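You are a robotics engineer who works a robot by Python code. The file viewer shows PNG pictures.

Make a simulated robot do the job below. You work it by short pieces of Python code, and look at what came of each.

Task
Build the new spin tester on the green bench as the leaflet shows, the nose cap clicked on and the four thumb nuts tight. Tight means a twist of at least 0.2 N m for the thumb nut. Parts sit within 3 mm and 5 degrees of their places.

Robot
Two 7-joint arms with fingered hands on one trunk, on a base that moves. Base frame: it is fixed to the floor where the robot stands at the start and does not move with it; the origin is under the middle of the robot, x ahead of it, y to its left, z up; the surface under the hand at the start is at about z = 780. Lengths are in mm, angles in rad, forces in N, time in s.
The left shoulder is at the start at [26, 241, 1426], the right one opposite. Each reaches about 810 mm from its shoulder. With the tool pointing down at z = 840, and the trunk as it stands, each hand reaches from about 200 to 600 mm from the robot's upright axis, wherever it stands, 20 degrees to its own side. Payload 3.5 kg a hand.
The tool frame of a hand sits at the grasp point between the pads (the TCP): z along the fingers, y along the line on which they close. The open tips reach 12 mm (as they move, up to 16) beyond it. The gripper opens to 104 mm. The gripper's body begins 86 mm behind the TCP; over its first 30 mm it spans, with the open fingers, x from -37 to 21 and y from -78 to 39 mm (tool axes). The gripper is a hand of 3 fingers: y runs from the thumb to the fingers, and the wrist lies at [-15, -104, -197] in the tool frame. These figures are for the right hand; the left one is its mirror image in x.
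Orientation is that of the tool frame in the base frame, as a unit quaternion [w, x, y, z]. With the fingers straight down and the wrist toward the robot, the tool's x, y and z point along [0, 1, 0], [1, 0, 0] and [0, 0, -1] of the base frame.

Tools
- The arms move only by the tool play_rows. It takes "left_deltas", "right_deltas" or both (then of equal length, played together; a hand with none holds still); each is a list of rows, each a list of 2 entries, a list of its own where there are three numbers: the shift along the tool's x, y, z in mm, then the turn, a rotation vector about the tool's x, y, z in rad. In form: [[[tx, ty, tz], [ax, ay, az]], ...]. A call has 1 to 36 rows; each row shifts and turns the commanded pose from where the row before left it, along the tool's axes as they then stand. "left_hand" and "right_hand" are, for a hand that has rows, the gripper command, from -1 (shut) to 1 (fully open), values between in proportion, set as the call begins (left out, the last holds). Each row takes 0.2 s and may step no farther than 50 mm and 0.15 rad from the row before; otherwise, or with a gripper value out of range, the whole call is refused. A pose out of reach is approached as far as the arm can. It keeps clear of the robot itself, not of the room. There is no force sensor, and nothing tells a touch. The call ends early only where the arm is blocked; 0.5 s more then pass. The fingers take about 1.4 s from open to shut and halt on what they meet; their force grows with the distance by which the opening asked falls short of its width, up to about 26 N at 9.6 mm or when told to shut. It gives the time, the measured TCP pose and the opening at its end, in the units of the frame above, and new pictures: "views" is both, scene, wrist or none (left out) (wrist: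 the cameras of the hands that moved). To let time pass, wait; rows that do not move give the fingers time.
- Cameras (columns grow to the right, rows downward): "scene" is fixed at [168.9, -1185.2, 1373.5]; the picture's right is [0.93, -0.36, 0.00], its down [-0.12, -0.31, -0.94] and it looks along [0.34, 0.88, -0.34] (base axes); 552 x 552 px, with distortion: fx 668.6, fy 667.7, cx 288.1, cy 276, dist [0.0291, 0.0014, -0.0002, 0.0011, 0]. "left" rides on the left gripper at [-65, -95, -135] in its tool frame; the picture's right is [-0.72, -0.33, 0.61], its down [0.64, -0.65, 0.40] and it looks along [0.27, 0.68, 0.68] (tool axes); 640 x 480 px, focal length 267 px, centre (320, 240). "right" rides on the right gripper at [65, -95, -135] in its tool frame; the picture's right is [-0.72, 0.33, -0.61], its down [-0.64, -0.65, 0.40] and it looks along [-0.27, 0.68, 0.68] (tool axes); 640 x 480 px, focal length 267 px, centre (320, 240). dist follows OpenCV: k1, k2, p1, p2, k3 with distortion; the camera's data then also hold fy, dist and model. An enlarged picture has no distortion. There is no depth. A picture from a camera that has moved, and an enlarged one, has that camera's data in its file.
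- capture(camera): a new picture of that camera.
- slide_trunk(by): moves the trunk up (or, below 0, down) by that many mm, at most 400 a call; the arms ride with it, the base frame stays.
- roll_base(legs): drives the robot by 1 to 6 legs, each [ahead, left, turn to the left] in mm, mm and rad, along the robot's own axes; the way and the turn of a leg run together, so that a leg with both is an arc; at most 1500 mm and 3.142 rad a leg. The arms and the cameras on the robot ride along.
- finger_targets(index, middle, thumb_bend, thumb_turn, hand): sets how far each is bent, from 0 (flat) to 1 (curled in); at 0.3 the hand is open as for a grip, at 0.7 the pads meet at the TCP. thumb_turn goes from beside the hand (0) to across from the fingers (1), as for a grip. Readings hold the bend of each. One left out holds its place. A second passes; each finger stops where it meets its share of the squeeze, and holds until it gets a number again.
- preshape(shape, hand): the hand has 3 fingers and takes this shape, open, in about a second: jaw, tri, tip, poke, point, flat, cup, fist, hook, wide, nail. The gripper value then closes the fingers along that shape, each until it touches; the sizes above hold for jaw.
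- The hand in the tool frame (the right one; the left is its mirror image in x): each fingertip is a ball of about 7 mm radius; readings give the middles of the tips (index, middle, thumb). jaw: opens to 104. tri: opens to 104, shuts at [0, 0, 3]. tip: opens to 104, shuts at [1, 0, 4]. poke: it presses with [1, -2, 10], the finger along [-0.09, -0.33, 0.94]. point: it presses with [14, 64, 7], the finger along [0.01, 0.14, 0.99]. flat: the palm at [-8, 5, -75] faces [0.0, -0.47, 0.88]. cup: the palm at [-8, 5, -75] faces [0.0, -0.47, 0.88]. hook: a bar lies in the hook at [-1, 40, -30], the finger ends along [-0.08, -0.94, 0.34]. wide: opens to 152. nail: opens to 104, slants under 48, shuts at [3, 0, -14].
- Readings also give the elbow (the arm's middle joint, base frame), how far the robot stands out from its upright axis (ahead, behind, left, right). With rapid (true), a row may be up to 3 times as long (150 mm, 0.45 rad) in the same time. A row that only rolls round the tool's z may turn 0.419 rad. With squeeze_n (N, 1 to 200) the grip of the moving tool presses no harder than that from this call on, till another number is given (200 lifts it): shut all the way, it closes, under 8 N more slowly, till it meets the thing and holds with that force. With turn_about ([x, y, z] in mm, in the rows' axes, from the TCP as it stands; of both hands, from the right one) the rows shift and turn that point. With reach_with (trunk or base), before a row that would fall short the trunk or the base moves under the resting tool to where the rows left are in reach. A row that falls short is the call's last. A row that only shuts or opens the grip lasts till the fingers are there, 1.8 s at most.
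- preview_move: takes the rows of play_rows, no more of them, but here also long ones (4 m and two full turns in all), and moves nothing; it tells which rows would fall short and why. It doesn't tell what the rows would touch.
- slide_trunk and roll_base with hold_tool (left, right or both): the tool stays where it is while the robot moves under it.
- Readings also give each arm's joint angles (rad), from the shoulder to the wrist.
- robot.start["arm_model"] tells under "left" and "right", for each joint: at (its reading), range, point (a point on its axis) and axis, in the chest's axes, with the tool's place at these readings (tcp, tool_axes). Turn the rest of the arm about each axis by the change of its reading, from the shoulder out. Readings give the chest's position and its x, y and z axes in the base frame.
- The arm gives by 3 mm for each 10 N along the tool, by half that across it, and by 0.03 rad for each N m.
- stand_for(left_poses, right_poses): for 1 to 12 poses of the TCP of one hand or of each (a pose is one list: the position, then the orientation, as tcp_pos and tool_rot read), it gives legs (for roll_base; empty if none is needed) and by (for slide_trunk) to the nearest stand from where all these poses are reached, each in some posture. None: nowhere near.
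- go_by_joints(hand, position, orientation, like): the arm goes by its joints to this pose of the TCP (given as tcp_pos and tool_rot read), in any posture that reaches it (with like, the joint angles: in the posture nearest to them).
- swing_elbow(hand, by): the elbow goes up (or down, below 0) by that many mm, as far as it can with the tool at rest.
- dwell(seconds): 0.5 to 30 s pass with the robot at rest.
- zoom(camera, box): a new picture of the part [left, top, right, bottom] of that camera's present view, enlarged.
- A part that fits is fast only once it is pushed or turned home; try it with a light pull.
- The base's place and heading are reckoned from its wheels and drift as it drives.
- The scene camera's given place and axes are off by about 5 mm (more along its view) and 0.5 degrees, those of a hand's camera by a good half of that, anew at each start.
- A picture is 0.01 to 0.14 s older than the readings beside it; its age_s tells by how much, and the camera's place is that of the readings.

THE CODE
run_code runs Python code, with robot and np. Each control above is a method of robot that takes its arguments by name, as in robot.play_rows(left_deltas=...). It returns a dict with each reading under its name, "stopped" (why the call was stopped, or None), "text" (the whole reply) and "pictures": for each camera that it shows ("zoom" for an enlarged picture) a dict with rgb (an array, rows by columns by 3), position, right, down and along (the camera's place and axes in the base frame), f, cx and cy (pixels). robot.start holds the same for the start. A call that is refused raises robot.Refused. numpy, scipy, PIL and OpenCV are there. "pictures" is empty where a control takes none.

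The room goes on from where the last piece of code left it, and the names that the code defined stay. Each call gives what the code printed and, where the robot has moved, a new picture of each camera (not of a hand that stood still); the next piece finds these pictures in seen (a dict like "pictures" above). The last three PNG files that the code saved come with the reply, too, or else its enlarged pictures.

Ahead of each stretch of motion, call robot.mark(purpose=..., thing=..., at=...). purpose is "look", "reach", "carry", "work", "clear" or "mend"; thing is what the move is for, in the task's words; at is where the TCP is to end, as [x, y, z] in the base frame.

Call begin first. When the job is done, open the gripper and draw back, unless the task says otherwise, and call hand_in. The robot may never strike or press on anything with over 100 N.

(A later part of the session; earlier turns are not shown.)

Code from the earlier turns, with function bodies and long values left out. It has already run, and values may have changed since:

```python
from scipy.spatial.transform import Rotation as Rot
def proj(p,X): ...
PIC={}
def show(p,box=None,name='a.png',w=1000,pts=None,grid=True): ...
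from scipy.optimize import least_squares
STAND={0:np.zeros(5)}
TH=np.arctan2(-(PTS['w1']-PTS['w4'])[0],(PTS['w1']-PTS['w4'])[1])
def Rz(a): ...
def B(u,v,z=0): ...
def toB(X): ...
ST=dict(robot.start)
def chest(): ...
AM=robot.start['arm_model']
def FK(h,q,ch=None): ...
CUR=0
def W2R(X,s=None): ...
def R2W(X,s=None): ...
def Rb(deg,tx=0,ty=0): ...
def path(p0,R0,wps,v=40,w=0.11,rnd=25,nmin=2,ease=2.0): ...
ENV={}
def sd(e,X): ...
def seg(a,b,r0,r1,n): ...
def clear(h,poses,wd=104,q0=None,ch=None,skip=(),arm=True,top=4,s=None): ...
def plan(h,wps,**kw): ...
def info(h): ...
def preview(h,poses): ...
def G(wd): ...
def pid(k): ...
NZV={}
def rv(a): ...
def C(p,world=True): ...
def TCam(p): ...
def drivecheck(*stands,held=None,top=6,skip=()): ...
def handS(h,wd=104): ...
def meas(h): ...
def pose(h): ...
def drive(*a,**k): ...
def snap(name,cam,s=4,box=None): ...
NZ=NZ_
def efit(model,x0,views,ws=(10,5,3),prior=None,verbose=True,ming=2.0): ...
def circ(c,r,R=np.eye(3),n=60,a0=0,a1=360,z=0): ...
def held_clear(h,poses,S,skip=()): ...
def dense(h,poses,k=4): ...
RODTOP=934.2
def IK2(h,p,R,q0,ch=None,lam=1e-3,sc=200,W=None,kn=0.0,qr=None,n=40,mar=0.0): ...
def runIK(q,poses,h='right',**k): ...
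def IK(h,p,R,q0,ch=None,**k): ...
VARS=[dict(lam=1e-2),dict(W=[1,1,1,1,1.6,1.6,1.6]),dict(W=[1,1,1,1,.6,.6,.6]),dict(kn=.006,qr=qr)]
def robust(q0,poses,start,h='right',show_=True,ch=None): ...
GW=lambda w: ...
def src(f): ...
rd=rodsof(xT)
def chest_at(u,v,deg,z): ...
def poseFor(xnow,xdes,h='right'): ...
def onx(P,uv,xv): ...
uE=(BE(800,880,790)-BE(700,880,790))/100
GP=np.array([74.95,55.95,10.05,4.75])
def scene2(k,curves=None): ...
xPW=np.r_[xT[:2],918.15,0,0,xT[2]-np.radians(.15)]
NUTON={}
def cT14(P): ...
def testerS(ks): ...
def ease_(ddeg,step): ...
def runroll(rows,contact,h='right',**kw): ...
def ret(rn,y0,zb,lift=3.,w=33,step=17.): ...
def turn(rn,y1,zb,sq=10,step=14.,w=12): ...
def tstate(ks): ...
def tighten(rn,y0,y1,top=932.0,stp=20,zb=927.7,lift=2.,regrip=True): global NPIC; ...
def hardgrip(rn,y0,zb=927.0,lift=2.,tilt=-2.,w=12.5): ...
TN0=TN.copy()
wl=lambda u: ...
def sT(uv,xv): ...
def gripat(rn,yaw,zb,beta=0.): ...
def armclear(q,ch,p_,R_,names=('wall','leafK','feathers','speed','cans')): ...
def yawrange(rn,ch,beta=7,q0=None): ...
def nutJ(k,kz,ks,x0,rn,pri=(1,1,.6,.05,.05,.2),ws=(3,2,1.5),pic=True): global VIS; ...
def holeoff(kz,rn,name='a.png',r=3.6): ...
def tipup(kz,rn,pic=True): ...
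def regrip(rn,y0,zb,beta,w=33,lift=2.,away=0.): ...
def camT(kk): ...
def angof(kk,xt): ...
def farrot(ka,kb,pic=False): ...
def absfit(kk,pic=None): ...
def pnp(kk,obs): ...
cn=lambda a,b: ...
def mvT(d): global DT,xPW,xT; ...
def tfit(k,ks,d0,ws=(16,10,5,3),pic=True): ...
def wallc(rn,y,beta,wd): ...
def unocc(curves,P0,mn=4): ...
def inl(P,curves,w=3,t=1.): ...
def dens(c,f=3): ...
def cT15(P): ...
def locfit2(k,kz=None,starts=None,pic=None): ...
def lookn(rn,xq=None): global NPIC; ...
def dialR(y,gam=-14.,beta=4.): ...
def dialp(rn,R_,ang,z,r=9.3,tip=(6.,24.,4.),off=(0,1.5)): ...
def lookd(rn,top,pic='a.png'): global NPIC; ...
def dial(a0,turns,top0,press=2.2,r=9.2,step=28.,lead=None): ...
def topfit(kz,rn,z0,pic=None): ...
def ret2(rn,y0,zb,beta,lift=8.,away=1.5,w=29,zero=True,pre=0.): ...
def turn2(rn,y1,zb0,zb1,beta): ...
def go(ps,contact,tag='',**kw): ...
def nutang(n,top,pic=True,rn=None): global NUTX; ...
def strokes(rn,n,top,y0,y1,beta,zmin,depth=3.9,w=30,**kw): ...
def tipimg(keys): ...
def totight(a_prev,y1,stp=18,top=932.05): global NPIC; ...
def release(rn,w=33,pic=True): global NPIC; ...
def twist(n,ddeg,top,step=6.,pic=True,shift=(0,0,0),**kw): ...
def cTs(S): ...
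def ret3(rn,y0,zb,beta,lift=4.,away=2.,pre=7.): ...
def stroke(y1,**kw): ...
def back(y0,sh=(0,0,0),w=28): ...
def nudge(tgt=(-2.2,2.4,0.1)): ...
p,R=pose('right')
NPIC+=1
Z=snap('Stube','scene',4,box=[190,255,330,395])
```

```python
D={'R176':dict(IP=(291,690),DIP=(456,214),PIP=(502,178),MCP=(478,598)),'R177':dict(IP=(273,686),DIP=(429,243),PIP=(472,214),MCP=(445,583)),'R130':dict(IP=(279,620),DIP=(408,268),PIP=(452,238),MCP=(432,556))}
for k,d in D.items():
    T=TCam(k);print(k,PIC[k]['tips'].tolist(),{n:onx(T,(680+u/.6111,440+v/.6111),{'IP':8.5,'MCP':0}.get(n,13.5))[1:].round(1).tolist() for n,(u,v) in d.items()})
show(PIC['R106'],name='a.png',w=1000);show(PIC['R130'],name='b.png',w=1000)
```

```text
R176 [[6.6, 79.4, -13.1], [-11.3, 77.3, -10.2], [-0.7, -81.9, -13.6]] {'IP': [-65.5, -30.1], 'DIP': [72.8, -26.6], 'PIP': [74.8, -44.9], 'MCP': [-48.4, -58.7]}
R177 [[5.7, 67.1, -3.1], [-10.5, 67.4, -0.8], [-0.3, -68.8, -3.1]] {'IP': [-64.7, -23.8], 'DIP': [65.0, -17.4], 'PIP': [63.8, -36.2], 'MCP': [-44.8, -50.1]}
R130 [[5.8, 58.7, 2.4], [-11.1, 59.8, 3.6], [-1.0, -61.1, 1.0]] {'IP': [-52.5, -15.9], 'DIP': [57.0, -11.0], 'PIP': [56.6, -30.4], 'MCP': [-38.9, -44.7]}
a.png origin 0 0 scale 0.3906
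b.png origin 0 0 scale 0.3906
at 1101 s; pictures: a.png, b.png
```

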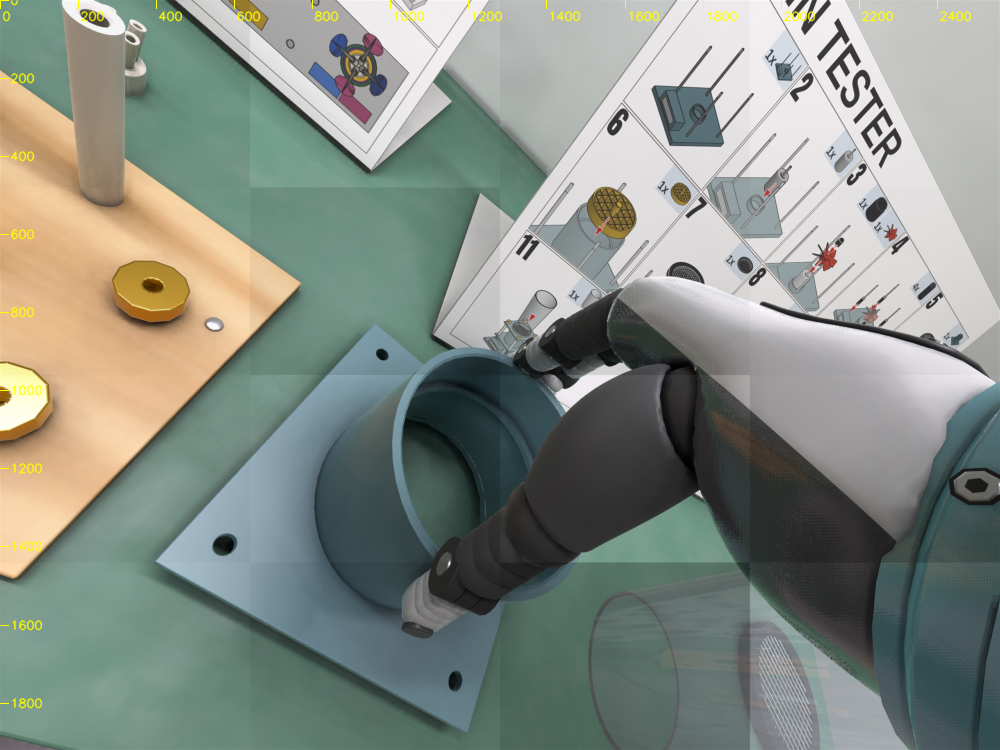

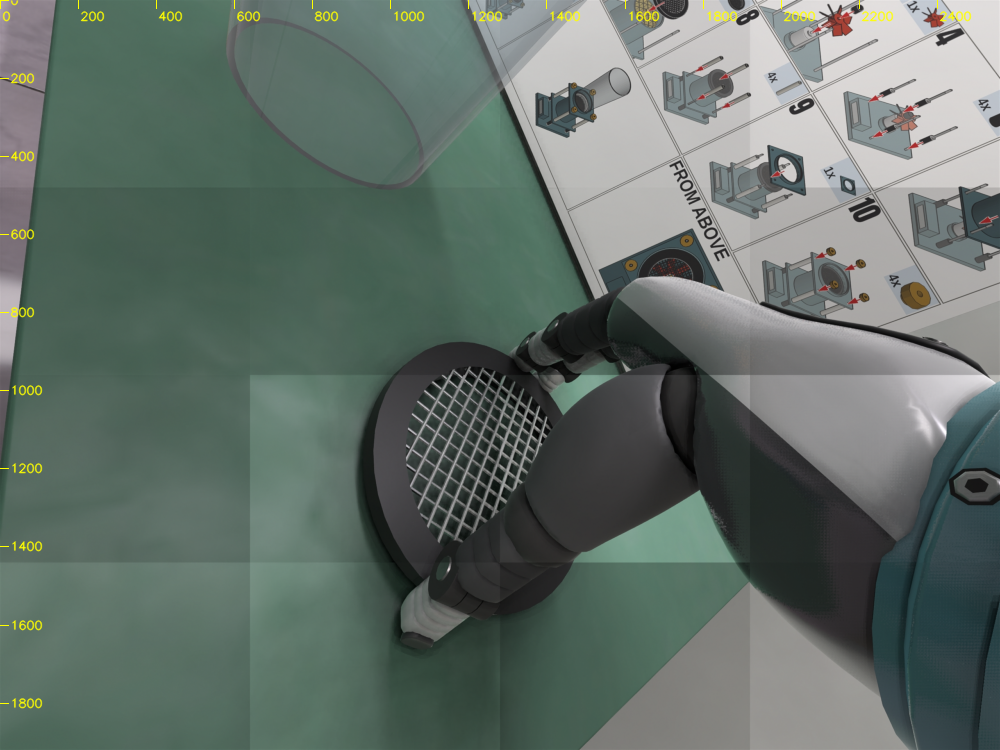

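```python
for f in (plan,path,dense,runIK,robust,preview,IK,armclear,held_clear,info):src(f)
print(ST['chest position'],ST['robot x, y, heading'],ST['stands out'],STAND[CUR]);info('left');info('right')
```

```text
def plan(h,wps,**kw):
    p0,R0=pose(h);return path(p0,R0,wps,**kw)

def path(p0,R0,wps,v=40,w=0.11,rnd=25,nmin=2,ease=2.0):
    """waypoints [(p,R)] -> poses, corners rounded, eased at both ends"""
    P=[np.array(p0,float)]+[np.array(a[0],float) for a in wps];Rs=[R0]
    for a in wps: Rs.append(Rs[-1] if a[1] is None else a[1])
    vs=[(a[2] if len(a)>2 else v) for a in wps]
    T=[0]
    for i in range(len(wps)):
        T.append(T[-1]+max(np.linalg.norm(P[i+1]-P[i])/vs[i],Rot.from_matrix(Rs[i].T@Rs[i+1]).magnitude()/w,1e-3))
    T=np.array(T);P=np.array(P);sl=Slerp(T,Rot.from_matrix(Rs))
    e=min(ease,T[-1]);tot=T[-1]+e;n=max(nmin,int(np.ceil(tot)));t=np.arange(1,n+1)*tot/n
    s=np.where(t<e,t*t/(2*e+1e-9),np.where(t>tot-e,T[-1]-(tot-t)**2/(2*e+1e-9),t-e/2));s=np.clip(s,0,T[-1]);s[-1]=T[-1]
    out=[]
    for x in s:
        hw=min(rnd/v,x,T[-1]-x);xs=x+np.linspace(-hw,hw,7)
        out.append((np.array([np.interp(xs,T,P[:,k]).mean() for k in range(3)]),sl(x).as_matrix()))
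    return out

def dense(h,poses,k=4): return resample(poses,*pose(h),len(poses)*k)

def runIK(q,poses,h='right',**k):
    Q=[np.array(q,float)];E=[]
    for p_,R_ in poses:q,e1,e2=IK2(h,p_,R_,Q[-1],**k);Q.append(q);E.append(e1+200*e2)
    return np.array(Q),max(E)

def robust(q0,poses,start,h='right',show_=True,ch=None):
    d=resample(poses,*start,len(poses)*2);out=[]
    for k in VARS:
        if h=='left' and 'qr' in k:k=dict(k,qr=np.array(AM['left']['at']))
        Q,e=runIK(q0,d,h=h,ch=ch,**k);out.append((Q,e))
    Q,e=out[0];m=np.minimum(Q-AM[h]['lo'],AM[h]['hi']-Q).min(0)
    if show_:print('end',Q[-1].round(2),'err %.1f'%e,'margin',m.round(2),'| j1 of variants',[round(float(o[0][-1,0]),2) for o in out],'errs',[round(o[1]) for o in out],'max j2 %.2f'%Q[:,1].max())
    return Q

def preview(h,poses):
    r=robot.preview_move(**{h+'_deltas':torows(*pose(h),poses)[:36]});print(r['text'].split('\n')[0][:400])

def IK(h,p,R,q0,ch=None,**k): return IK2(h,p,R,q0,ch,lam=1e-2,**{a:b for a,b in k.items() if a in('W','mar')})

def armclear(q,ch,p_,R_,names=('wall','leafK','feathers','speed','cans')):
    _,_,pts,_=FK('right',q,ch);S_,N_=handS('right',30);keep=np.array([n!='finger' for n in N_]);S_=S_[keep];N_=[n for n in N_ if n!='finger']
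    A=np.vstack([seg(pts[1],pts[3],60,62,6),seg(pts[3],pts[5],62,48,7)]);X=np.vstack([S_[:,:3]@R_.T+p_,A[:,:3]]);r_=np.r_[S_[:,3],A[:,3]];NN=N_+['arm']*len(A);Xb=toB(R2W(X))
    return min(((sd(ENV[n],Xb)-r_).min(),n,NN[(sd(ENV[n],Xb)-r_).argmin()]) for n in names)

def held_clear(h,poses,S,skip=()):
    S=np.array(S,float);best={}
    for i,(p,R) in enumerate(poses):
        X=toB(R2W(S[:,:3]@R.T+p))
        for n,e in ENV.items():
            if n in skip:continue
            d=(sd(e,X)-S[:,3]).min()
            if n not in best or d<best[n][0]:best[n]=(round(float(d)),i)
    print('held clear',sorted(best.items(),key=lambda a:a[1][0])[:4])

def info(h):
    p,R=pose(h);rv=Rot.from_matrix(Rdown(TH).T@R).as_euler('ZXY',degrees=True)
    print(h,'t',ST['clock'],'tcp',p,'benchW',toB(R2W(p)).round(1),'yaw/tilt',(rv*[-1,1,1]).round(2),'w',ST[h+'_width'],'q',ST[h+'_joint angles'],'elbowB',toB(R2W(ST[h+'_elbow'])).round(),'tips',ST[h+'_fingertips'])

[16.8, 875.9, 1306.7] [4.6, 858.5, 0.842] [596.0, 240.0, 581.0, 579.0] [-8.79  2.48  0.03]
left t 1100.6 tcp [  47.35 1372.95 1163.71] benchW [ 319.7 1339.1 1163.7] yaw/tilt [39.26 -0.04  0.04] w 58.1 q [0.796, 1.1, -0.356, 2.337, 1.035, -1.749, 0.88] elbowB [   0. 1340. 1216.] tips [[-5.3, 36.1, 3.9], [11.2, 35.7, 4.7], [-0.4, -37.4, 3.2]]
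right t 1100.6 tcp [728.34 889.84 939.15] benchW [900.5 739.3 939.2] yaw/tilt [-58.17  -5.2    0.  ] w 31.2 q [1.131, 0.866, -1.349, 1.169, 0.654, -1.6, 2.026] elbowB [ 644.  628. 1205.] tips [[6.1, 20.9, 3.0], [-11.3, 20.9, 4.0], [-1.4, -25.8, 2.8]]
at 1101 s; pictures: none, as the robot has not moved
```

```python
def Rs(yaw,pit=5.):
    a=TH+np.radians(yaw)-STAND[CUR][2];p_=np.radians(pit);z=np.array([np.cos(a)*np.cos(p_),np.sin(a)*np.cos(p_),-np.sin(p_)]);y=np.array([np.sin(a),-np.cos(a),0]);return np.c_[np.cross(y,z),y,z]
TG=np.array([0,-2.,13.]);HG=75.
def tubepose(uv,zb,yaw,pit=5.,back=0.):
    R_=Rs(yaw,pit);c=W2R(B(uv[0],uv[1],zb+HG));return c-R_@TG-back*np.r_[R_[:2,2],0],R_
print(AM['right']['lo'],AM['right']['hi'],AM['right']['at'],VARS)
qa=np.array(AM['right']['at'])
def tryit(st,z,uv,zb,yaws,pit=5.):
    ch=chest_at(*st,z)
    for y in yaws:
        p_,R_=tubepose(uv,zb,y,pit);q=qa.copy()
        for i in range(3):q,e1,e2=IK2('right',p_,R_,q,ch)
        m=np.minimum(q-AM['right']['lo'],AM['right']['hi']-q);_,_,pts,_=FK('right',q,ch)
        print(st,y,'err %.0f'%(e1+200*e2),q.round(2),'margin %.2f'%m.min(),'elbow',toB(R2W(pts[3])).round())
for st in ((-30,-20,0),(0,100,-10),(30,200,-20)):tryit(st,1306,(475.3,-246.7),780.3,(-20,0,20,40))
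for st in ((100,700,20),(100,550,30)):tryit(st,1306,(838,675),912.8,(0,20,40,60))
```

```text
[-1.15 -0.4  -2.57  0.03 -2.86 -2.01 -3.  ] [2.97 2.57 2.57 2.51 2.86 2.01 3.  ] [0.33371, -0.08221, -1.09537, 1.79786, -0.33214, -1.70641, 1.02049] [{'lam': 0.01}, {'W': [1, 1, 1, 1, 1.6, 1.6, 1.6]}, {'W': [1, 1, 1, 1, 0.6, 0.6, 0.6]}, {'kn': 0.006, 'qr': array([ 0.33, -0.08, -1.1 ,  1.8 , -0.33, -1.71,  1.02])}]
(-30, -20, 0) -20 err 122 [ 0.04 -0.23 -0.18  1.53 -1.3  -1.09  2.72] margin 0.17 elbow [  32. -186. 1012.]
(-30, -20, 0) 0 err 406 [-0.05  0.48 -0.93  1.74 -1.4  -0.81  2.48] margin 0.52 elbow [  -3. -378. 1026.]
(-30, -20, 0) 20 err 72 [-0.13  0.01 -0.09  1.57 -1.44 -0.35  2.82] margin 0.18 elbow [ -20. -259. 1003.]
(-30, -20, 0) 40 err 0 [ 0.01 -0.15  0.4   1.23 -1.    0.54  2.28] margin 0.25 elbow [  22. -225. 1004.]
(0, 100, -10) -20 err 188 [ 0.14  0.51 -0.6   1.79 -0.64 -1.22  2.56] margin 0.44 elbow [  20. -282. 1036.]
(0, 100, -10) 0 err 64 [-0.03 -0.27  0.24  1.5  -1.44 -0.18  2.75] margin 0.14 elbow [  13.  -72. 1011.]
(0, 100, -10) 20 err 0 [ 0.04 -0.1   0.29  1.18 -0.43  0.39  1.82] margin 0.30 elbow [  23. -126. 1003.]
(0, 100, -10) 40 err 0 [ 0.12  0.27 -0.05  1.01 -0.4   0.54  2.13] margin 0.67 elbow [  29. -229. 1015.]
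(30, 200, -20) -20 err 370 [ 0.04  0.57 -0.78  1.68 -1.26 -0.73  2.39] margin 0.61 elbow [ -50. -181. 1039.]
(30, 200, -20) 0 err 0 [ 0.19  0.16 -0.3   1.01  1.15  0.61  0.72] margin 0.56 elbow [  34. -100. 1011.]
(30, 200, -20) 20 err 0 [ 0.24  0.02  0.32  0.92 -0.78  0.53  2.17] margin 0.42 elbow [  55.  -82. 1012.]
(30, 200, -20) 40 err 0 [ 0.57  0.41 -0.76  0.39  0.16  0.87  2.05] margin 0.36 elbow [  99. -189. 1065.]
(100, 700, 20) 0 err 334 [ 0.31  0.36 -0.72  1.55 -1.48 -1.1   2.36] margin 0.64 elbow [ 338.  435. 1030.]
(100, 700, 20) 20 err 30 [ 0.5   0.04 -0.26  1.17 -1.22 -0.86  2.89] margin 0.11 elbow [ 366.  538. 1043.]
(100, 700, 20) 40 err 0 [ 0.43 -0.01  0.06  1.16 -1.5  -0.25  3.  ] margin 0.00 elbow [ 346.  536. 1033.]
(100, 700, 20) 60 err 0 [ 0.48  0.32 -0.22  1.07 -0.03  0.06  1.93] margin 0.72 elbow [ 386.  454. 1053.]
(100, 550, 30) 0 err 107 [ 0.71 -0.28  0.03  0.93 -1.51 -1.16  2.78] margin 0.12 elbow [ 387.  533. 1091.]
(100, 550, 30) 20 err 314 [ 0.54  0.38 -0.87  1.52 -1.24 -1.43  2.23] margin 0.58 elbow [ 430.  357. 1056.]
(100, 550, 30) 40 err 125 [ 0.42 -0.11 -0.05  1.06 -1.42 -0.5   2.9 ] margin 0.10 elbow [ 352.  457. 1033.]
(100, 550, 30) 60 err 0 [ 0.5  -0.01  0.16  1.05 -0.75  0.02  2.19] margin 0.39 elbow [ 390.  438. 1043.]
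at 1101 s; pictures: none, as the robot has not moved
```

```python
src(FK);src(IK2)
_,_,pts,axs=FK('right',ST['right_joint angles']);p,R=pose('right');print('j7 axis in tool',R.T@axs[6],'wrist',R.T@(pts[5]-p))
lo,hi_=np.array(AM['right']['lo']),np.array(AM['right']['hi'])
def fam(p_,R_,ch,j3s=(-1.5,-1.1,-.7,-.3,.1),pr=True):
    out=[]
    for j3 in j3s:
        for s in ([.4,.3,1.2,-1.,-.8,2.4],[.4,.3,1.2,0,.6,1.8],[.4,.3,1.2,1.5,.6,.5],[.4,.3,1.2,1,-.8,.5]):
            def f(x):
                q=np.r_[x[:2],j3,x[2:]];pp,RR,_,_=FK('right',q,ch);return np.r_[pp-p_,200*Rot.from_matrix(RR@R_.T).as_rotvec()]
            r=least_squares(f,s,bounds=(np.delete(lo,2),np.delete(hi_,2)),max_nfev=60)
            q=np.r_[r.x[:2],j3,r.x[2:]]
            if r.cost<.5 and not any(np.abs(q-o).max()<.05 for o in out):
                out.append(q)
                if pr:print('   ',q.round(2),'m %.2f'%np.minimum(q-lo,hi_-q).min(),'elbow',toB(R2W(FK('right',q,ch)[2][3])).round())
    return out
for st,y in (((-30,-20,0),0),((-30,-20,0),40)):
    print(st,y);fam(*tubepose((475.3,-246.7),780.3,y),chest_at(*st,1306))
for st,y in (((100,700,20),20),((100,700,20),50)):
    print(st,y);fam(*tubepose((838,675),912.8,y),chest_at(*st,1306))
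```

```text
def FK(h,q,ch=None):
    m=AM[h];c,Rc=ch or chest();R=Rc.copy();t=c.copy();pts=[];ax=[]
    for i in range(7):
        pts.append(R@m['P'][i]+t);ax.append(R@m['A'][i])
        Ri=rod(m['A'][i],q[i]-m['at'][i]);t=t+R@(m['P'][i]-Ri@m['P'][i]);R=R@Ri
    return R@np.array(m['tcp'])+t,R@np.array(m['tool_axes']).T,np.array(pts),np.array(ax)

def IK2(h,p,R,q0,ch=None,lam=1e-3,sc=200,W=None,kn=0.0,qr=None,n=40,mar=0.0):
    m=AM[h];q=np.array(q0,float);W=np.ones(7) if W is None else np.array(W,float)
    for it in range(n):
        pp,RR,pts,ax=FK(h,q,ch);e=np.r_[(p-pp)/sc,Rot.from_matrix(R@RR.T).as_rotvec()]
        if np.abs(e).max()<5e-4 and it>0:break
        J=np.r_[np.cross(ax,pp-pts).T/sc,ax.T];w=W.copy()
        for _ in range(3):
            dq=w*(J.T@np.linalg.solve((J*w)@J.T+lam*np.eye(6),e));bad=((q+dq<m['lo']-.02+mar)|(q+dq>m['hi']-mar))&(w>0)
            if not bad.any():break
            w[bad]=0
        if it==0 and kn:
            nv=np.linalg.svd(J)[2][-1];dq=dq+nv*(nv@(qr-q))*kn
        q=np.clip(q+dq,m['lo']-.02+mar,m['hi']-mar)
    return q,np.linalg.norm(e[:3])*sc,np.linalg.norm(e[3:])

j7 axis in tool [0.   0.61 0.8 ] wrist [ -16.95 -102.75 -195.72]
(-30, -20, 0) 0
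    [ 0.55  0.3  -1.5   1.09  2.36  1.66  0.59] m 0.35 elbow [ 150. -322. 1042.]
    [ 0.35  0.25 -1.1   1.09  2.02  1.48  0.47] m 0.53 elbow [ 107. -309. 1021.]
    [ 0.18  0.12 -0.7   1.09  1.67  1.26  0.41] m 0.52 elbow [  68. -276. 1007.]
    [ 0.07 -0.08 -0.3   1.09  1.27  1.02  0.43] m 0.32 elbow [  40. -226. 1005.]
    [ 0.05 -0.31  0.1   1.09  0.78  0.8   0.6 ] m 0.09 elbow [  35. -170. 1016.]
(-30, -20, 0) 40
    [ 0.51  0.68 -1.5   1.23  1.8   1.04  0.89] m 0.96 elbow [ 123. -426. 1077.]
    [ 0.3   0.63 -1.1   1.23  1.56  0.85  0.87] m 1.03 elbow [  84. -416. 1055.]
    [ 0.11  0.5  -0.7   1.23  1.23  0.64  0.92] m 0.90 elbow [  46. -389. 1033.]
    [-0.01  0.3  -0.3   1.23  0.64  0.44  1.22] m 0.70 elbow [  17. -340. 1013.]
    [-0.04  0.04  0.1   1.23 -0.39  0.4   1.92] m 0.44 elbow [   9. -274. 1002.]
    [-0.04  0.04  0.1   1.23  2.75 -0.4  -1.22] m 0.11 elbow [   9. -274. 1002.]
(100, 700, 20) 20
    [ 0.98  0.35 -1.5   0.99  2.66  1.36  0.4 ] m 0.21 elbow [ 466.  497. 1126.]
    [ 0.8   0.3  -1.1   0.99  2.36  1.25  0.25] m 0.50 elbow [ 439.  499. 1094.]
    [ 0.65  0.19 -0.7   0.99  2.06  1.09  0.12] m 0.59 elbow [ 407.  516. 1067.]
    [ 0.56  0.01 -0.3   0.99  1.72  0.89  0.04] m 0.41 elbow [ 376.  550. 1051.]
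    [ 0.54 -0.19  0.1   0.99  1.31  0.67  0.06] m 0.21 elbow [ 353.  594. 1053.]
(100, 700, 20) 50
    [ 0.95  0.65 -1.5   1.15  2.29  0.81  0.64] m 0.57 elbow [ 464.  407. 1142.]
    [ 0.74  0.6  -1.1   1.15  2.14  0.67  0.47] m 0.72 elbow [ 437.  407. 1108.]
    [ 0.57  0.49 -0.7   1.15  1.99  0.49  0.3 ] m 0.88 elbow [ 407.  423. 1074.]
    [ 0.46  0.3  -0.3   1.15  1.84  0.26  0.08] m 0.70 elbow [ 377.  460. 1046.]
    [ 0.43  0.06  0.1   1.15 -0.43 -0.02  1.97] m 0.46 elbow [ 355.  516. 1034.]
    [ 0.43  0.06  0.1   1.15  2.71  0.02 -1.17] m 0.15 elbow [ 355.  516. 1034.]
at 1101 s; pictures: none, as the robot has not moved
```

```python
ENV['nBL']=('c',np.array([899.5,735.5]),13,918,932.1)
p,R=pose('right');x,y,hd=ST['robot x, y, heading'];hdB=np.degrees(hd+STAND[CUR][2]-TH);print(hdB,toB(R2W([x,y,0])))
p1=p+[0,0,28.]-uE*8;p2=W2R(B(800,735,1000));p3=W2R(B(640,720,1030))
psA=plan('right',[(p1,R,20),(p2,Rb(-50),45),(p3,Rb(-30),45)])
print(len(psA));Q=robust(ST['right_joint angles'],psA,pose('right'));qA=clear('right',dense('right',psA,2),wd=32)
def rel(a,l,z,yaw,pit=5.):
    return np.r_[np.array([x,y])+Rz(hd)[:2,:2]@[a,l],z],Rs(hdB+yaw,pit)
for a,l,z,yw in ((470,-250,1030,25),(440,-280,1030,30),(500,-200,1030,25)):
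    pc=rel(a,l,z,yw);print(a,l,z,yw,toB(R2W(pc[0])).round());F=fam(*pc,chest(),j3s=(-1.3,-1.,-.7))
```

```text
37.6726467774601 [183.27 841.27   0.  ]
10
end [ 1.03  1.37 -1.3   2.51  0.8  -1.92  2.23] err 27.7 margin [1.81 1.16 1.22 0.01 2.06 0.09 0.74] | j1 of variants [1.03, 0.87, 0.86, 0.83] errs [28, 28, 28, 28] max j2 1.40
right clear: [('nBL', 4, 'finger', 0), ('rodBL', 10, 'finger', 0), ('top', 13, 'finger', 0), ('tcollar', 16, 'finger', 0)] ('ikerr 14.4', 'q', [1.03, 1.37, -1.3, 2.51, 0.8, -1.92, 2.23], 'elbow', [599.0, 495.0, 1262.0])
470 -250 1030 25 [ 708.  931. 1030.]
    [ 0.48  0.97 -1.3   2.09  2.25  1.36  0.22] m 0.43 elbow [ 572.  546. 1132.]
    [ 0.24  0.91 -1.    2.09  2.19  1.23  0.12] m 0.43 elbow [ 538.  533. 1106.]
    [ 0.01  0.77 -0.7   2.09  2.14  1.05 -0.01] m 0.43 elbow [ 491.  528. 1076.]
440 -280 1030 30 [ 703.  889. 1030.]
    [ 0.4   1.15 -1.3   2.14  2.15  1.26  0.37] m 0.37 elbow [ 567.  503. 1168.]
    [ 0.15  1.1  -1.    2.14  2.12  1.15  0.3 ] m 0.37 elbow [ 542.  492. 1150.]
    [-0.08  1.   -0.7   2.14  2.09  1.01  0.21] m 0.37 elbow [ 507.  483. 1126.]
500 -200 1030 25 [ 701.  989. 1030.]
    [ 0.55  0.79 -1.3   1.99  2.29  1.38  0.12] m 0.52 elbow [ 572.  596. 1104.]
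    [ 0.32  0.71 -1.    1.99  2.21  1.23 -0.02] m 0.52 elbow [ 530.  584. 1072.]
    [ 0.1   0.55 -0.7   1.99 -1.01 -1.02  2.97] m 0.03 elbow [ 473.  584. 1040.]
    [ 0.1   0.55 -0.7   1.99  2.13  1.02 -0.17] m 0.52 elbow [ 473.  585. 1040.]
at 1101 s; pictures: none, as the robot has not moved
```

```python
p2=W2R(B(815,745,1045))
psA=plan('right',[(p1,R,20),(p2,Rb(-48),45)])
print(len(psA));Q=robust(ST['right_joint angles'],psA,pose('right'));qA=clear('right',dense('right',psA,2),wd=32)
pc=rel(490,-240,1050,28);F=fam(*pc,chest(),j3s=(-1.1,));qC=[q for q in F if q[5]>0][0]
def jclear(qa,qb,wd=32,n=25):
    S,N=handS('right',wd);best={};tr=[]
    for t in np.linspace(0,1,n):
        q=qa+(qb-qa)*t;p_,R_,pts,_=FK('right',q);A=np.vstack([seg(pts[1],pts[3],60,62,6),seg(pts[3],pts[5],62,48,7)]);X=toB(R2W(np.vstack([S[:,:3]@R_.T+p_,A[:,:3]])));r=np.r_[S[:,3],A[:,3]];tr.append(toB(R2W(p_)).round().tolist())
        for k,e in ENV.items():
            d=sd(e,X)-r;best[k]=min(best.get(k,(1e9,)),(round(float(d.min())),(N+['arm']*len(A))[d.argmin()],round(t,2)))
    print(sorted(best.items(),key=lambda a:a[1])[:5]);print(tr[::4])
jclear(qA,qC)
for st in ((-40,-40,0),(-20,20,-5),(0,60,-10)):
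    ch=chest_at(*st,1306);X=W2R(B(*st[:2]));h2=TH+np.radians(st[2])-STAND[CUR][2]
    p0=np.r_[X[:2]+Rz(h2)[:2,:2]@[490,-240],1050];R0=Rs(st[2]+28);print(st,'hand over',toB(R2W(p0)).round())
    yw=st[2]+30;pre=tubepose((475.3,-246.7),780.3,yw,back=105);pg=tubepose((475.3,-246.7),780.3,yw)
    ps=path(p0,R0,[(np.r_[pre[0][:2],1000],None),pre,pg]);Q=robust(qC,ps,(p0,R0),ch=ch);print(toB(R2W(pre[0])).round(),Q[len(Q)//2].round(2))
```

```text
6
end [ 1.21  1.17 -1.26  1.84  0.83 -1.86  2.03] err 0.2 margin [1.75 1.27 1.22 0.68 2.04 0.15 0.97] | j1 of variants [1.21, 1.21, 1.21, 1.16] errs [0, 0, 0, 0] max j2 1.17
right clear: [('nBL', 4, 'finger', 0), ('rodBL', 10, 'finger', 0), ('top', 13, 'finger', 0), ('tcollar', 16, 'finger', 0)] ('ikerr 0.1', 'q', [1.21, 1.17, -1.26, 1.84, 0.83, -1.86, 2.03], 'elbow', [631.0, 549.0, 1255.0])
    [ 0.4   0.94 -1.1   2.1   2.29  1.22  0.11] m 0.41 elbow [ 563.  544. 1123.]
[('nFL', (67, 'finger', np.float64(0.08))), ('rodFL', (71, 'finger', np.float64(0.08))), ('speed', (73, 'finger', np.float64(0.92))), ('top', (78, 'finger', np.float64(0.08))), ('tcollar', (85, 'finger', np.float64(0.04)))]
[[815.0, 745.0, 1045.0], [733.0, 865.0, 983.0], [640.0, 964.0, 991.0], [589.0, 1027.0, 1046.0], [603.0, 1049.0, 1100.0], [664.0, 1025.0, 1106.0], [718.0, 951.0, 1050.0]]
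(-40, -40, 0) hand over [ 450. -280. 1050.]
end [ 0.38  0.53 -1.24  1.23  1.84  1.07  0.66] err 0.1 margin [1.34 0.93 1.3  0.4  0.57 0.73 2.3 ] | j1 of variants [0.38, 0.38, 0.38, 0.31] errs [0, 0, 0, 0] max j2 1.02
[ 374. -307.  856.] [ 0.18  0.9  -1.23  1.79  1.9   1.24  0.53]
(-20, 20, -5) hand over [ 447. -262. 1050.]
end [ 0.38  0.56 -1.24  1.23  1.83  1.05  0.7 ] err 0.1 margin [1.33 0.96 1.31 0.4  0.57 0.75 2.26] | j1 of variants [0.38, 0.37, 0.38, 0.31] errs [0, 0, 0, 0] max j2 1.06
[ 370. -298.  856.] [ 0.18  0.94 -1.22  1.79  1.9   1.22  0.57]
(0, 60, -10) hand over [ 441. -261. 1050.]
end [ 0.39  0.55 -1.23  1.22  1.84  1.05  0.69] err 0.1 margin [1.34 0.95 1.31 0.4  0.57 0.75 2.26] | j1 of variants [0.39, 0.38, 0.39, 0.32] errs [0, 0, 0, 0] max j2 1.05
[ 366. -289.  856.] [ 0.19  0.92 -1.22  1.77  1.9   1.21  0.57]
at 1101 s; pictures: none, as the robot has not moved
```

```python
robot.mark(purpose='clear',thing='thumb nut',at=[float(v) for v in p2])
go(psA+[psA[-1]],False,'rise')
snap('R360','right');snap('S360','scene',6,box=[150,130,242,222])
show(PIC['R360'],name='a.png',w=1200);show(PIC['S360'],name='b.png',w=900)
```

```text
rise yaw -48 e(uvz) [-1.3 -1.  -0.5] w 29.7 [[6.1, 20.9, 3.0], [-11.3, 20.9, 4.0], [-0.2, -21.7, 2.9]] t 1102.3 
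a.png origin 0 0 scale 0.4688
b.png origin 0 0 scale 1.6304
at 1102 s; pictures: scene, right, a.png, b.png
```

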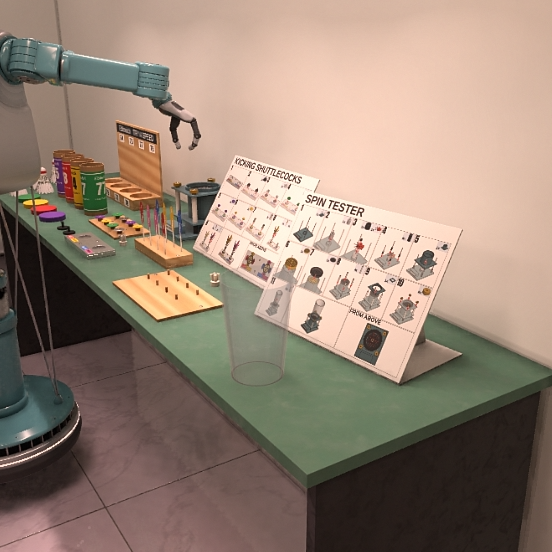

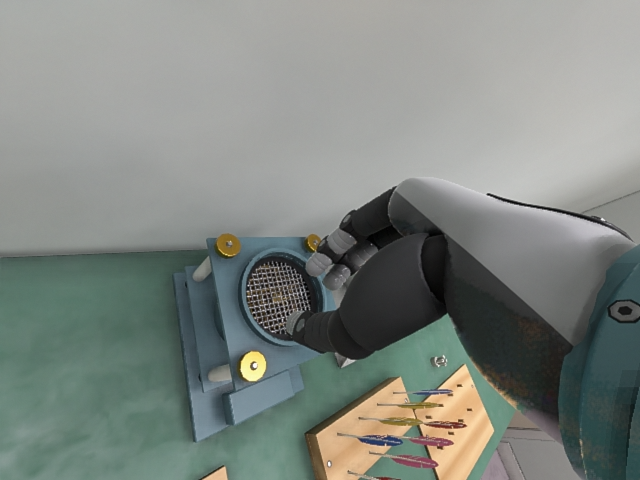

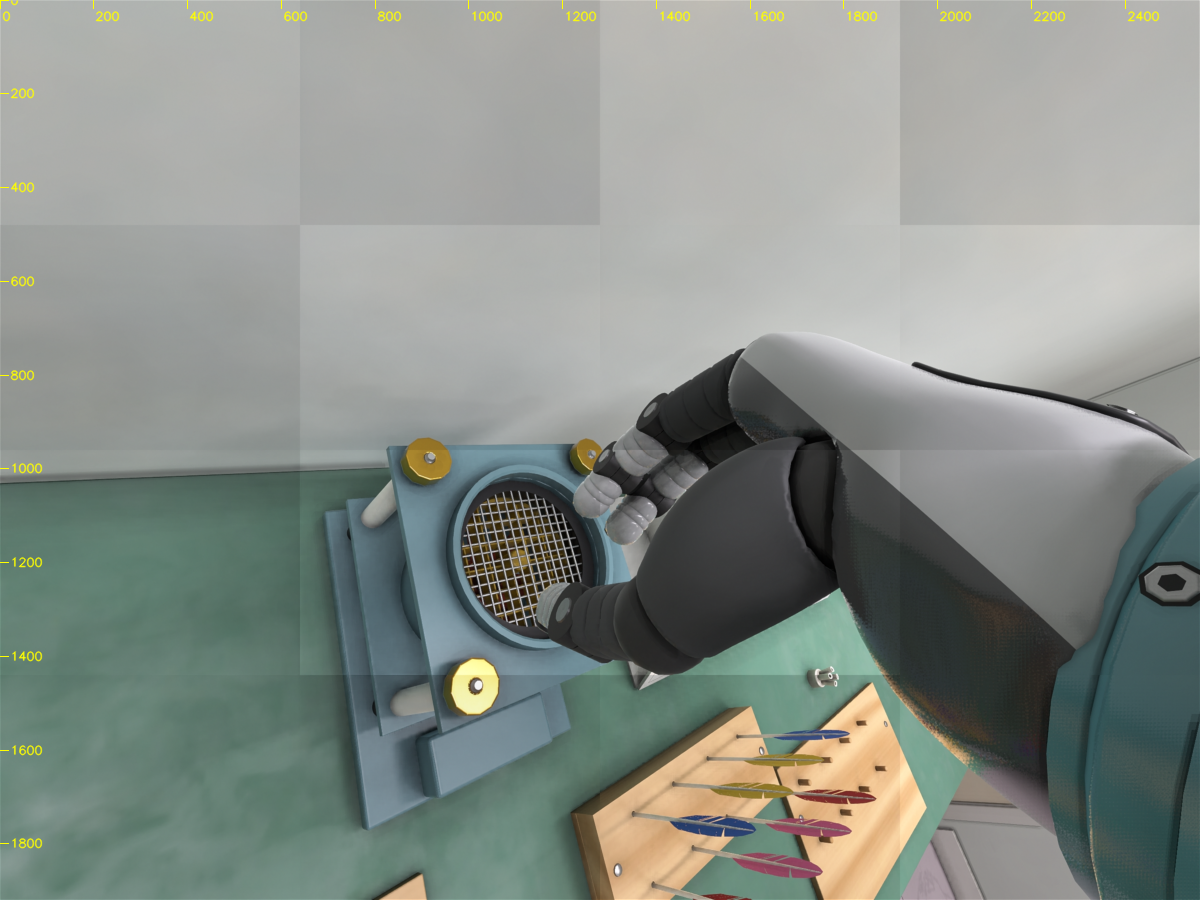

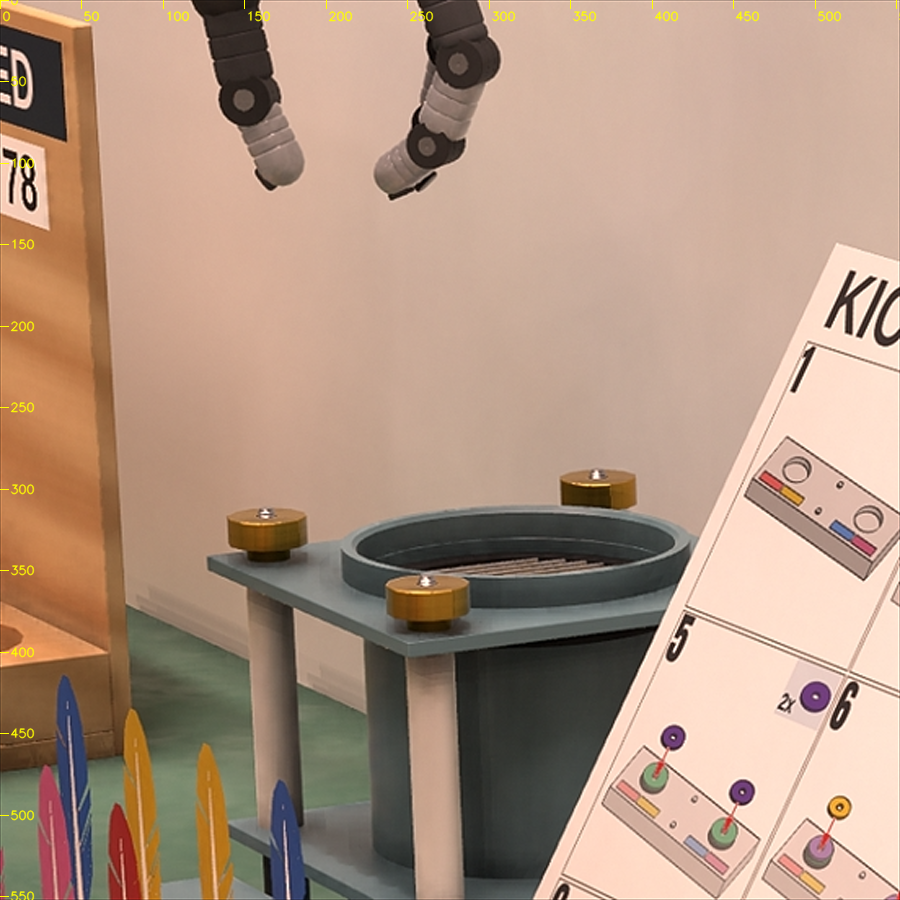

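```python
print(DT);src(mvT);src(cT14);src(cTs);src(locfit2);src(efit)
e=tfit('R360','S360',np.array(DT)+[0,2,.015])
```

```text
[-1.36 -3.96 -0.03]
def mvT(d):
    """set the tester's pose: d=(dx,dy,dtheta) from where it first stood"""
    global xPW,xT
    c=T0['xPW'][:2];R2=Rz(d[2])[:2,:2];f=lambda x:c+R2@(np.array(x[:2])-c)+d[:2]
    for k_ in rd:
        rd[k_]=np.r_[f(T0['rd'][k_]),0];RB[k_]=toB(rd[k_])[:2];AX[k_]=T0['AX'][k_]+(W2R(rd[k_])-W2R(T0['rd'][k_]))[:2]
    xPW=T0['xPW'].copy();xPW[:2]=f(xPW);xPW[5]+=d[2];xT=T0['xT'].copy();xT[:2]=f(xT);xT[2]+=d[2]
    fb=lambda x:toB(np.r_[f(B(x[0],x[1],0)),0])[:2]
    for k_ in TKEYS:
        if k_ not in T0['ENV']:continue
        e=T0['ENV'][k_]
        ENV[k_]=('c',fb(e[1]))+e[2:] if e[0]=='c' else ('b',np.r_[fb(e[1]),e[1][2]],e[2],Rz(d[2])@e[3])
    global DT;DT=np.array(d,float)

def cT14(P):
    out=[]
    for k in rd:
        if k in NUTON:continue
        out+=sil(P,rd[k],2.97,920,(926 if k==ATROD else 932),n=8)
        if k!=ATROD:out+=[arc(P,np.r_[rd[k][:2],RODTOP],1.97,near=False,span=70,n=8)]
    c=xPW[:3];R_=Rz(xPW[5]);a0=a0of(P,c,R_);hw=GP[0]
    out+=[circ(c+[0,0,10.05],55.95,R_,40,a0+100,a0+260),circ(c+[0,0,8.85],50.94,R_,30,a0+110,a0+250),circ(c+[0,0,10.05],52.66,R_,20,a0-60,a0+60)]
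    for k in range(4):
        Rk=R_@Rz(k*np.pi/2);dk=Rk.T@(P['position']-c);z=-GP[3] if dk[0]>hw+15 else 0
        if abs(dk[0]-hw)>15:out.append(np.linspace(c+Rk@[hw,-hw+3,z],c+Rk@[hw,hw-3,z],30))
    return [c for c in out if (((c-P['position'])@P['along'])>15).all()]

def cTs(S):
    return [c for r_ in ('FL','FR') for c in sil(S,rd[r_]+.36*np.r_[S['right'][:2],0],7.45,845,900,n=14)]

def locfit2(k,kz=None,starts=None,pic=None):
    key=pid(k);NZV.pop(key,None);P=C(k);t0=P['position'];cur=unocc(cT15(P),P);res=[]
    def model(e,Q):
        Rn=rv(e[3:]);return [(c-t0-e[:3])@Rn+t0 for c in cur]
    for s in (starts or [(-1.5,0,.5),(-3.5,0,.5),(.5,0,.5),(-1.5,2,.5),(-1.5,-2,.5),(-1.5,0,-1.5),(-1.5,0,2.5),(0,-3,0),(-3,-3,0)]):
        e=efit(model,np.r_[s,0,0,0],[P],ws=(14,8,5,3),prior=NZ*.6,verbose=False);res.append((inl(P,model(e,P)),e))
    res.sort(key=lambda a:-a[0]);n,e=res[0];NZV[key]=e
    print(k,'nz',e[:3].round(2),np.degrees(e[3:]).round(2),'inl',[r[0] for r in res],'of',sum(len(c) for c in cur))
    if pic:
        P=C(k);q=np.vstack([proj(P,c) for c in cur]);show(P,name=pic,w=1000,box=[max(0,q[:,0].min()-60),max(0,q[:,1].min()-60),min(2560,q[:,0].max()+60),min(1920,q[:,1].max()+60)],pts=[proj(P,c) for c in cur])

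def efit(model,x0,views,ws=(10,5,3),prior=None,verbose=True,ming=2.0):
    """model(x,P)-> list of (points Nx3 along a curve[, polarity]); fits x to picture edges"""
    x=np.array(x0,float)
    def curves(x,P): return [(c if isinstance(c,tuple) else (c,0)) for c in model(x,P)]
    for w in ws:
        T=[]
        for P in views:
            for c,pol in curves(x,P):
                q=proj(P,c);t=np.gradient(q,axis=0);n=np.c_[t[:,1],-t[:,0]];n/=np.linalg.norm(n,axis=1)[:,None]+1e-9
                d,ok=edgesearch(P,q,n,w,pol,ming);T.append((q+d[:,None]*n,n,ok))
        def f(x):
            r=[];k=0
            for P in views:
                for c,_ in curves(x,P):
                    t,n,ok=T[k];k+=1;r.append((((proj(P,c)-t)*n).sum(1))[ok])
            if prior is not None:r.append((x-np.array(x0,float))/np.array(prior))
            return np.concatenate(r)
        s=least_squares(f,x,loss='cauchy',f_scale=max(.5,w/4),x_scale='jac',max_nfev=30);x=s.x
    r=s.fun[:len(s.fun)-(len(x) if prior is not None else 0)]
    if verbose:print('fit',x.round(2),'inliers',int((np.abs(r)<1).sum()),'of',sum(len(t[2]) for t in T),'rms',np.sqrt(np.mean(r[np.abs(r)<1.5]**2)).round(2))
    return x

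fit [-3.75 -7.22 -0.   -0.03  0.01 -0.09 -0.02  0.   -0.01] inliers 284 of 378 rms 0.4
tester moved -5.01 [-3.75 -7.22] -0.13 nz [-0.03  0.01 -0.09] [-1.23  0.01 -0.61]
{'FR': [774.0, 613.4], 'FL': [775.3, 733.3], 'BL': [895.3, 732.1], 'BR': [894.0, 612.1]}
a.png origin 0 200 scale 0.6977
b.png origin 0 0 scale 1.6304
at 1102 s; pictures: a.png, b.png
```

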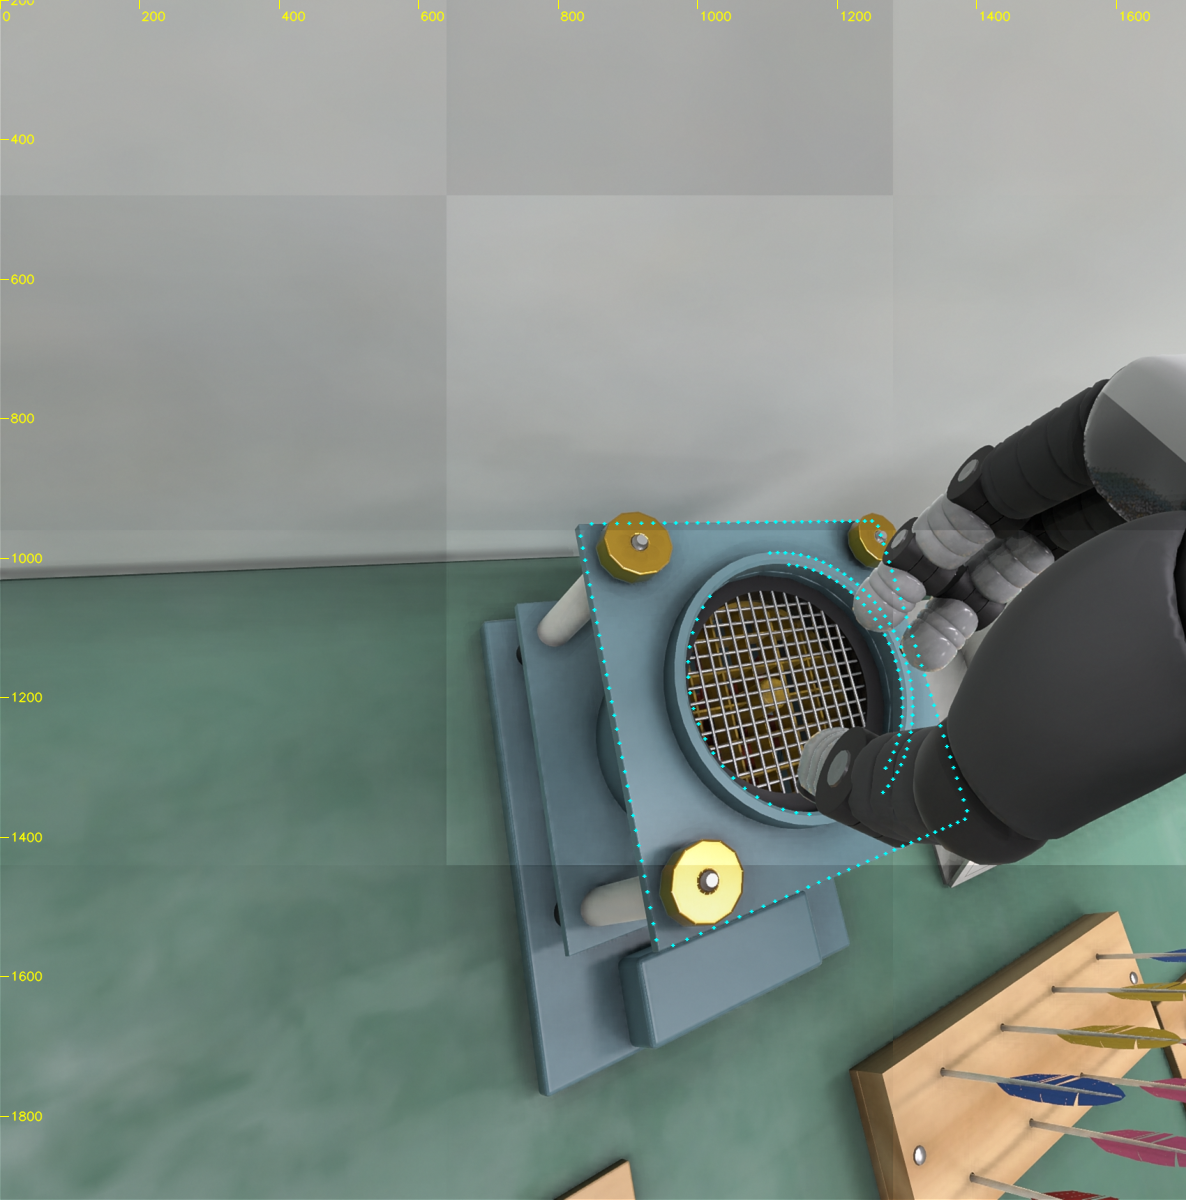

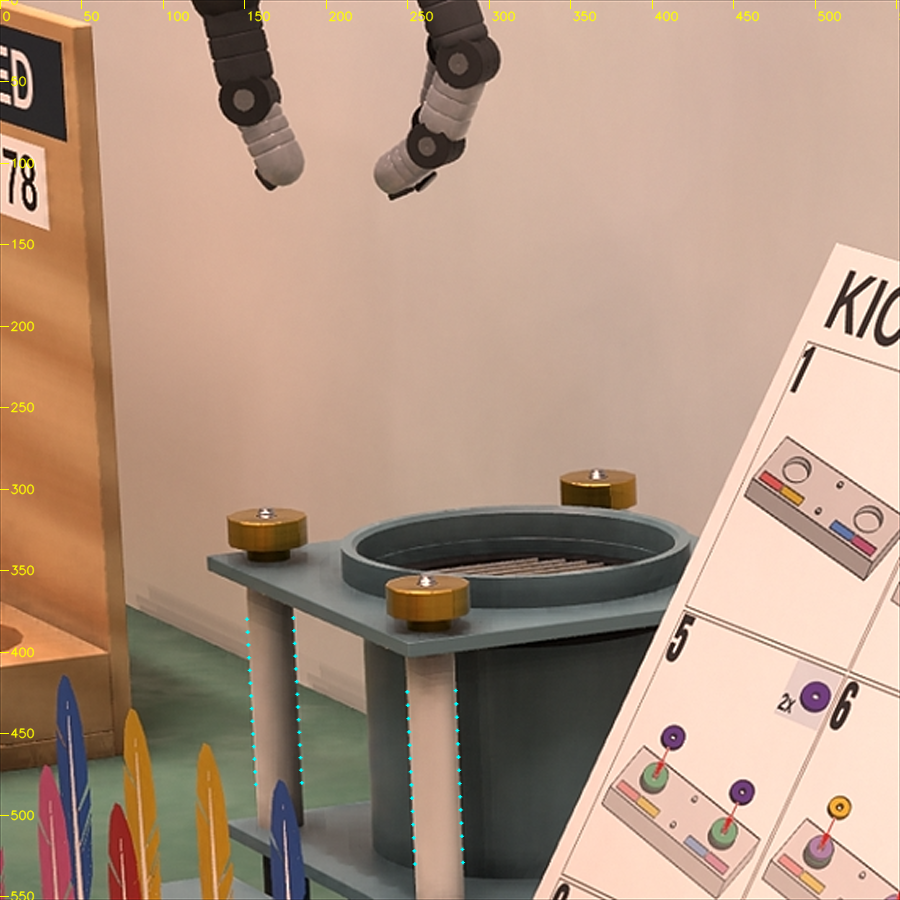

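```python
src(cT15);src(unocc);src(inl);print(NZ,np.degrees(NZ[3:]))
k='R360';key=pid(k);NZV.pop(key,None);P=C(k);S=scene2('S360');t0=P['position'];res=[]
for d0 in ([-1.4,-4,-.03],[-3,-2,-.015],[-4,-5,-.005],[-3,0,-.02],[-5,-2,0]):
    mvT(d0);mask=[np.array([len(unocc([c[i:i+1].repeat(8,0)],P))>0 for i in range(len(c))]) for c in cT14(P)]
    def model(e,Q):
        mvT(e[:3])
        if Q['cam']=='scene':return cTs(Q)
        Rn=rv(e[6:]);return [(c[m]-t0-e[3:6])@Rn+t0 for c,m in zip(cT14(Q),mask) if m.sum()>3]
    e=efit(model,np.r_[d0,np.zeros(6)],[P,S,S],ws=(14,8,5,3),prior=np.r_[5,5,.05,NZ*.08],verbose=False)
    n=inl(P,model(e,P));res.append((n,e));print(n,inl(S,model(e,S)),e[:2].round(1),np.degrees(e[2]).round(2),e[3:6].round(2),np.degrees(e[6:]).round(2))
```

```text
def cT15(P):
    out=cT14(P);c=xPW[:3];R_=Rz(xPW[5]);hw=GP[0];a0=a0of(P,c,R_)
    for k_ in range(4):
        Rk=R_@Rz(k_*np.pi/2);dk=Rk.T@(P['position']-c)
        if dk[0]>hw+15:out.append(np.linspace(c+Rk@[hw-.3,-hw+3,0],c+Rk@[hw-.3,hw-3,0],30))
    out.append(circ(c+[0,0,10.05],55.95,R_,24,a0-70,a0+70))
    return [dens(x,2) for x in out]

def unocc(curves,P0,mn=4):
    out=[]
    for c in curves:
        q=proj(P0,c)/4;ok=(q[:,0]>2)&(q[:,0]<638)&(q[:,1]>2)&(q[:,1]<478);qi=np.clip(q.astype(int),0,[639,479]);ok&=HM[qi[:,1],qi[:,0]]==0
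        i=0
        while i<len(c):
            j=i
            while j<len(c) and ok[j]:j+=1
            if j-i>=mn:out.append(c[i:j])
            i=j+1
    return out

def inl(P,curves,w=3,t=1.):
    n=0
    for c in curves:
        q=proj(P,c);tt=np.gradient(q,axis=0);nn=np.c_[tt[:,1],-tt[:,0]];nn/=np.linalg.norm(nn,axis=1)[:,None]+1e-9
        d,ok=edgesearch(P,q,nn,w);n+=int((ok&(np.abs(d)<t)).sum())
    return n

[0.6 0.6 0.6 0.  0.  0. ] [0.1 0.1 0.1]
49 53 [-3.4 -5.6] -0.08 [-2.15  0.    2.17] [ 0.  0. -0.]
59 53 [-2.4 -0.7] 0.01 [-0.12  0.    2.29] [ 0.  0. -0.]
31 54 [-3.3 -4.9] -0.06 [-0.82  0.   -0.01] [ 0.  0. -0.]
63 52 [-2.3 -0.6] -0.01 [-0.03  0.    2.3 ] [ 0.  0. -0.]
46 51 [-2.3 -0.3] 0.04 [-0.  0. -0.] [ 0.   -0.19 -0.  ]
at 1102 s; pictures: none, as the robot has not moved
```

```python
mvT([-2.3,-.6,0.]);NZV.pop(key,None);P=C(k);t0=P['position']
def cNuts(P,ks=None):
    out=[]
    for k_ in (ks or rd):
        out.append(circ(np.r_[rd[k_][:2],RODTOP],1.97,np.eye(3),14))
    return out
def cBase(P):
    return []
cur=unocc(cT15(P)+cNuts(P,('FL','BL')),P);res=[]
cen=xPW[:3].copy()
def model(e,Q):
    Rn=rv(e[3:]);return [(c-cen)@Rn.T+cen+e[:3] for c in cur]
for s in ([0,0,0],[0,0,-2],[-2,-2,0],[2,0,-2],[0,2,-2],[0,-2,-2],[-2,0,-2]):
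    e=efit(model,np.r_[s,0,0,0.],[P],ws=(14,8,5,3,2),verbose=False);n=inl(P,model(e,P));res.append((n,e));print(n,sum(map(len,cur)),e[:3].round(2),np.degrees(e[3:]).round(2))
n,e=max(res,key=lambda a:a[0]);show(P,name='a.png',w=1300,box=[750,880,1450,1620],pts=[proj(P,c) for c in model(e,P)])
print(pose('right')[0],meas('right')[0],xPW,GP)
```

```text
244 371 [-0.19  1.74 -2.12] [0.07 0.29 0.11]
246 371 [-0.19  1.75 -2.12] [0.06 0.3  0.11]
158 371 [ 0.15 -0.06 -3.33] [ 1.55 -0.38  0.64]
248 371 [-0.2   1.75 -2.11] [0.05 0.3  0.11]
249 371 [-0.19  1.76 -2.12] [0.08 0.3  0.12]
161 371 [ 0.31 -0.14 -3.16] [ 1.06 -0.05  0.44]
247 371 [-0.19  1.75 -2.11] [0.05 0.3  0.1 ]
a.png origin 750 880 scale 1.7568
[ 642.5   878.9  1044.64] [ 642.21  878.58 1044.5 ] [669.72 844.85 918.15   0.     0.     0.21] [74.95 55.95 10.05  4.75]
at 1102 s; pictures: a.png
```

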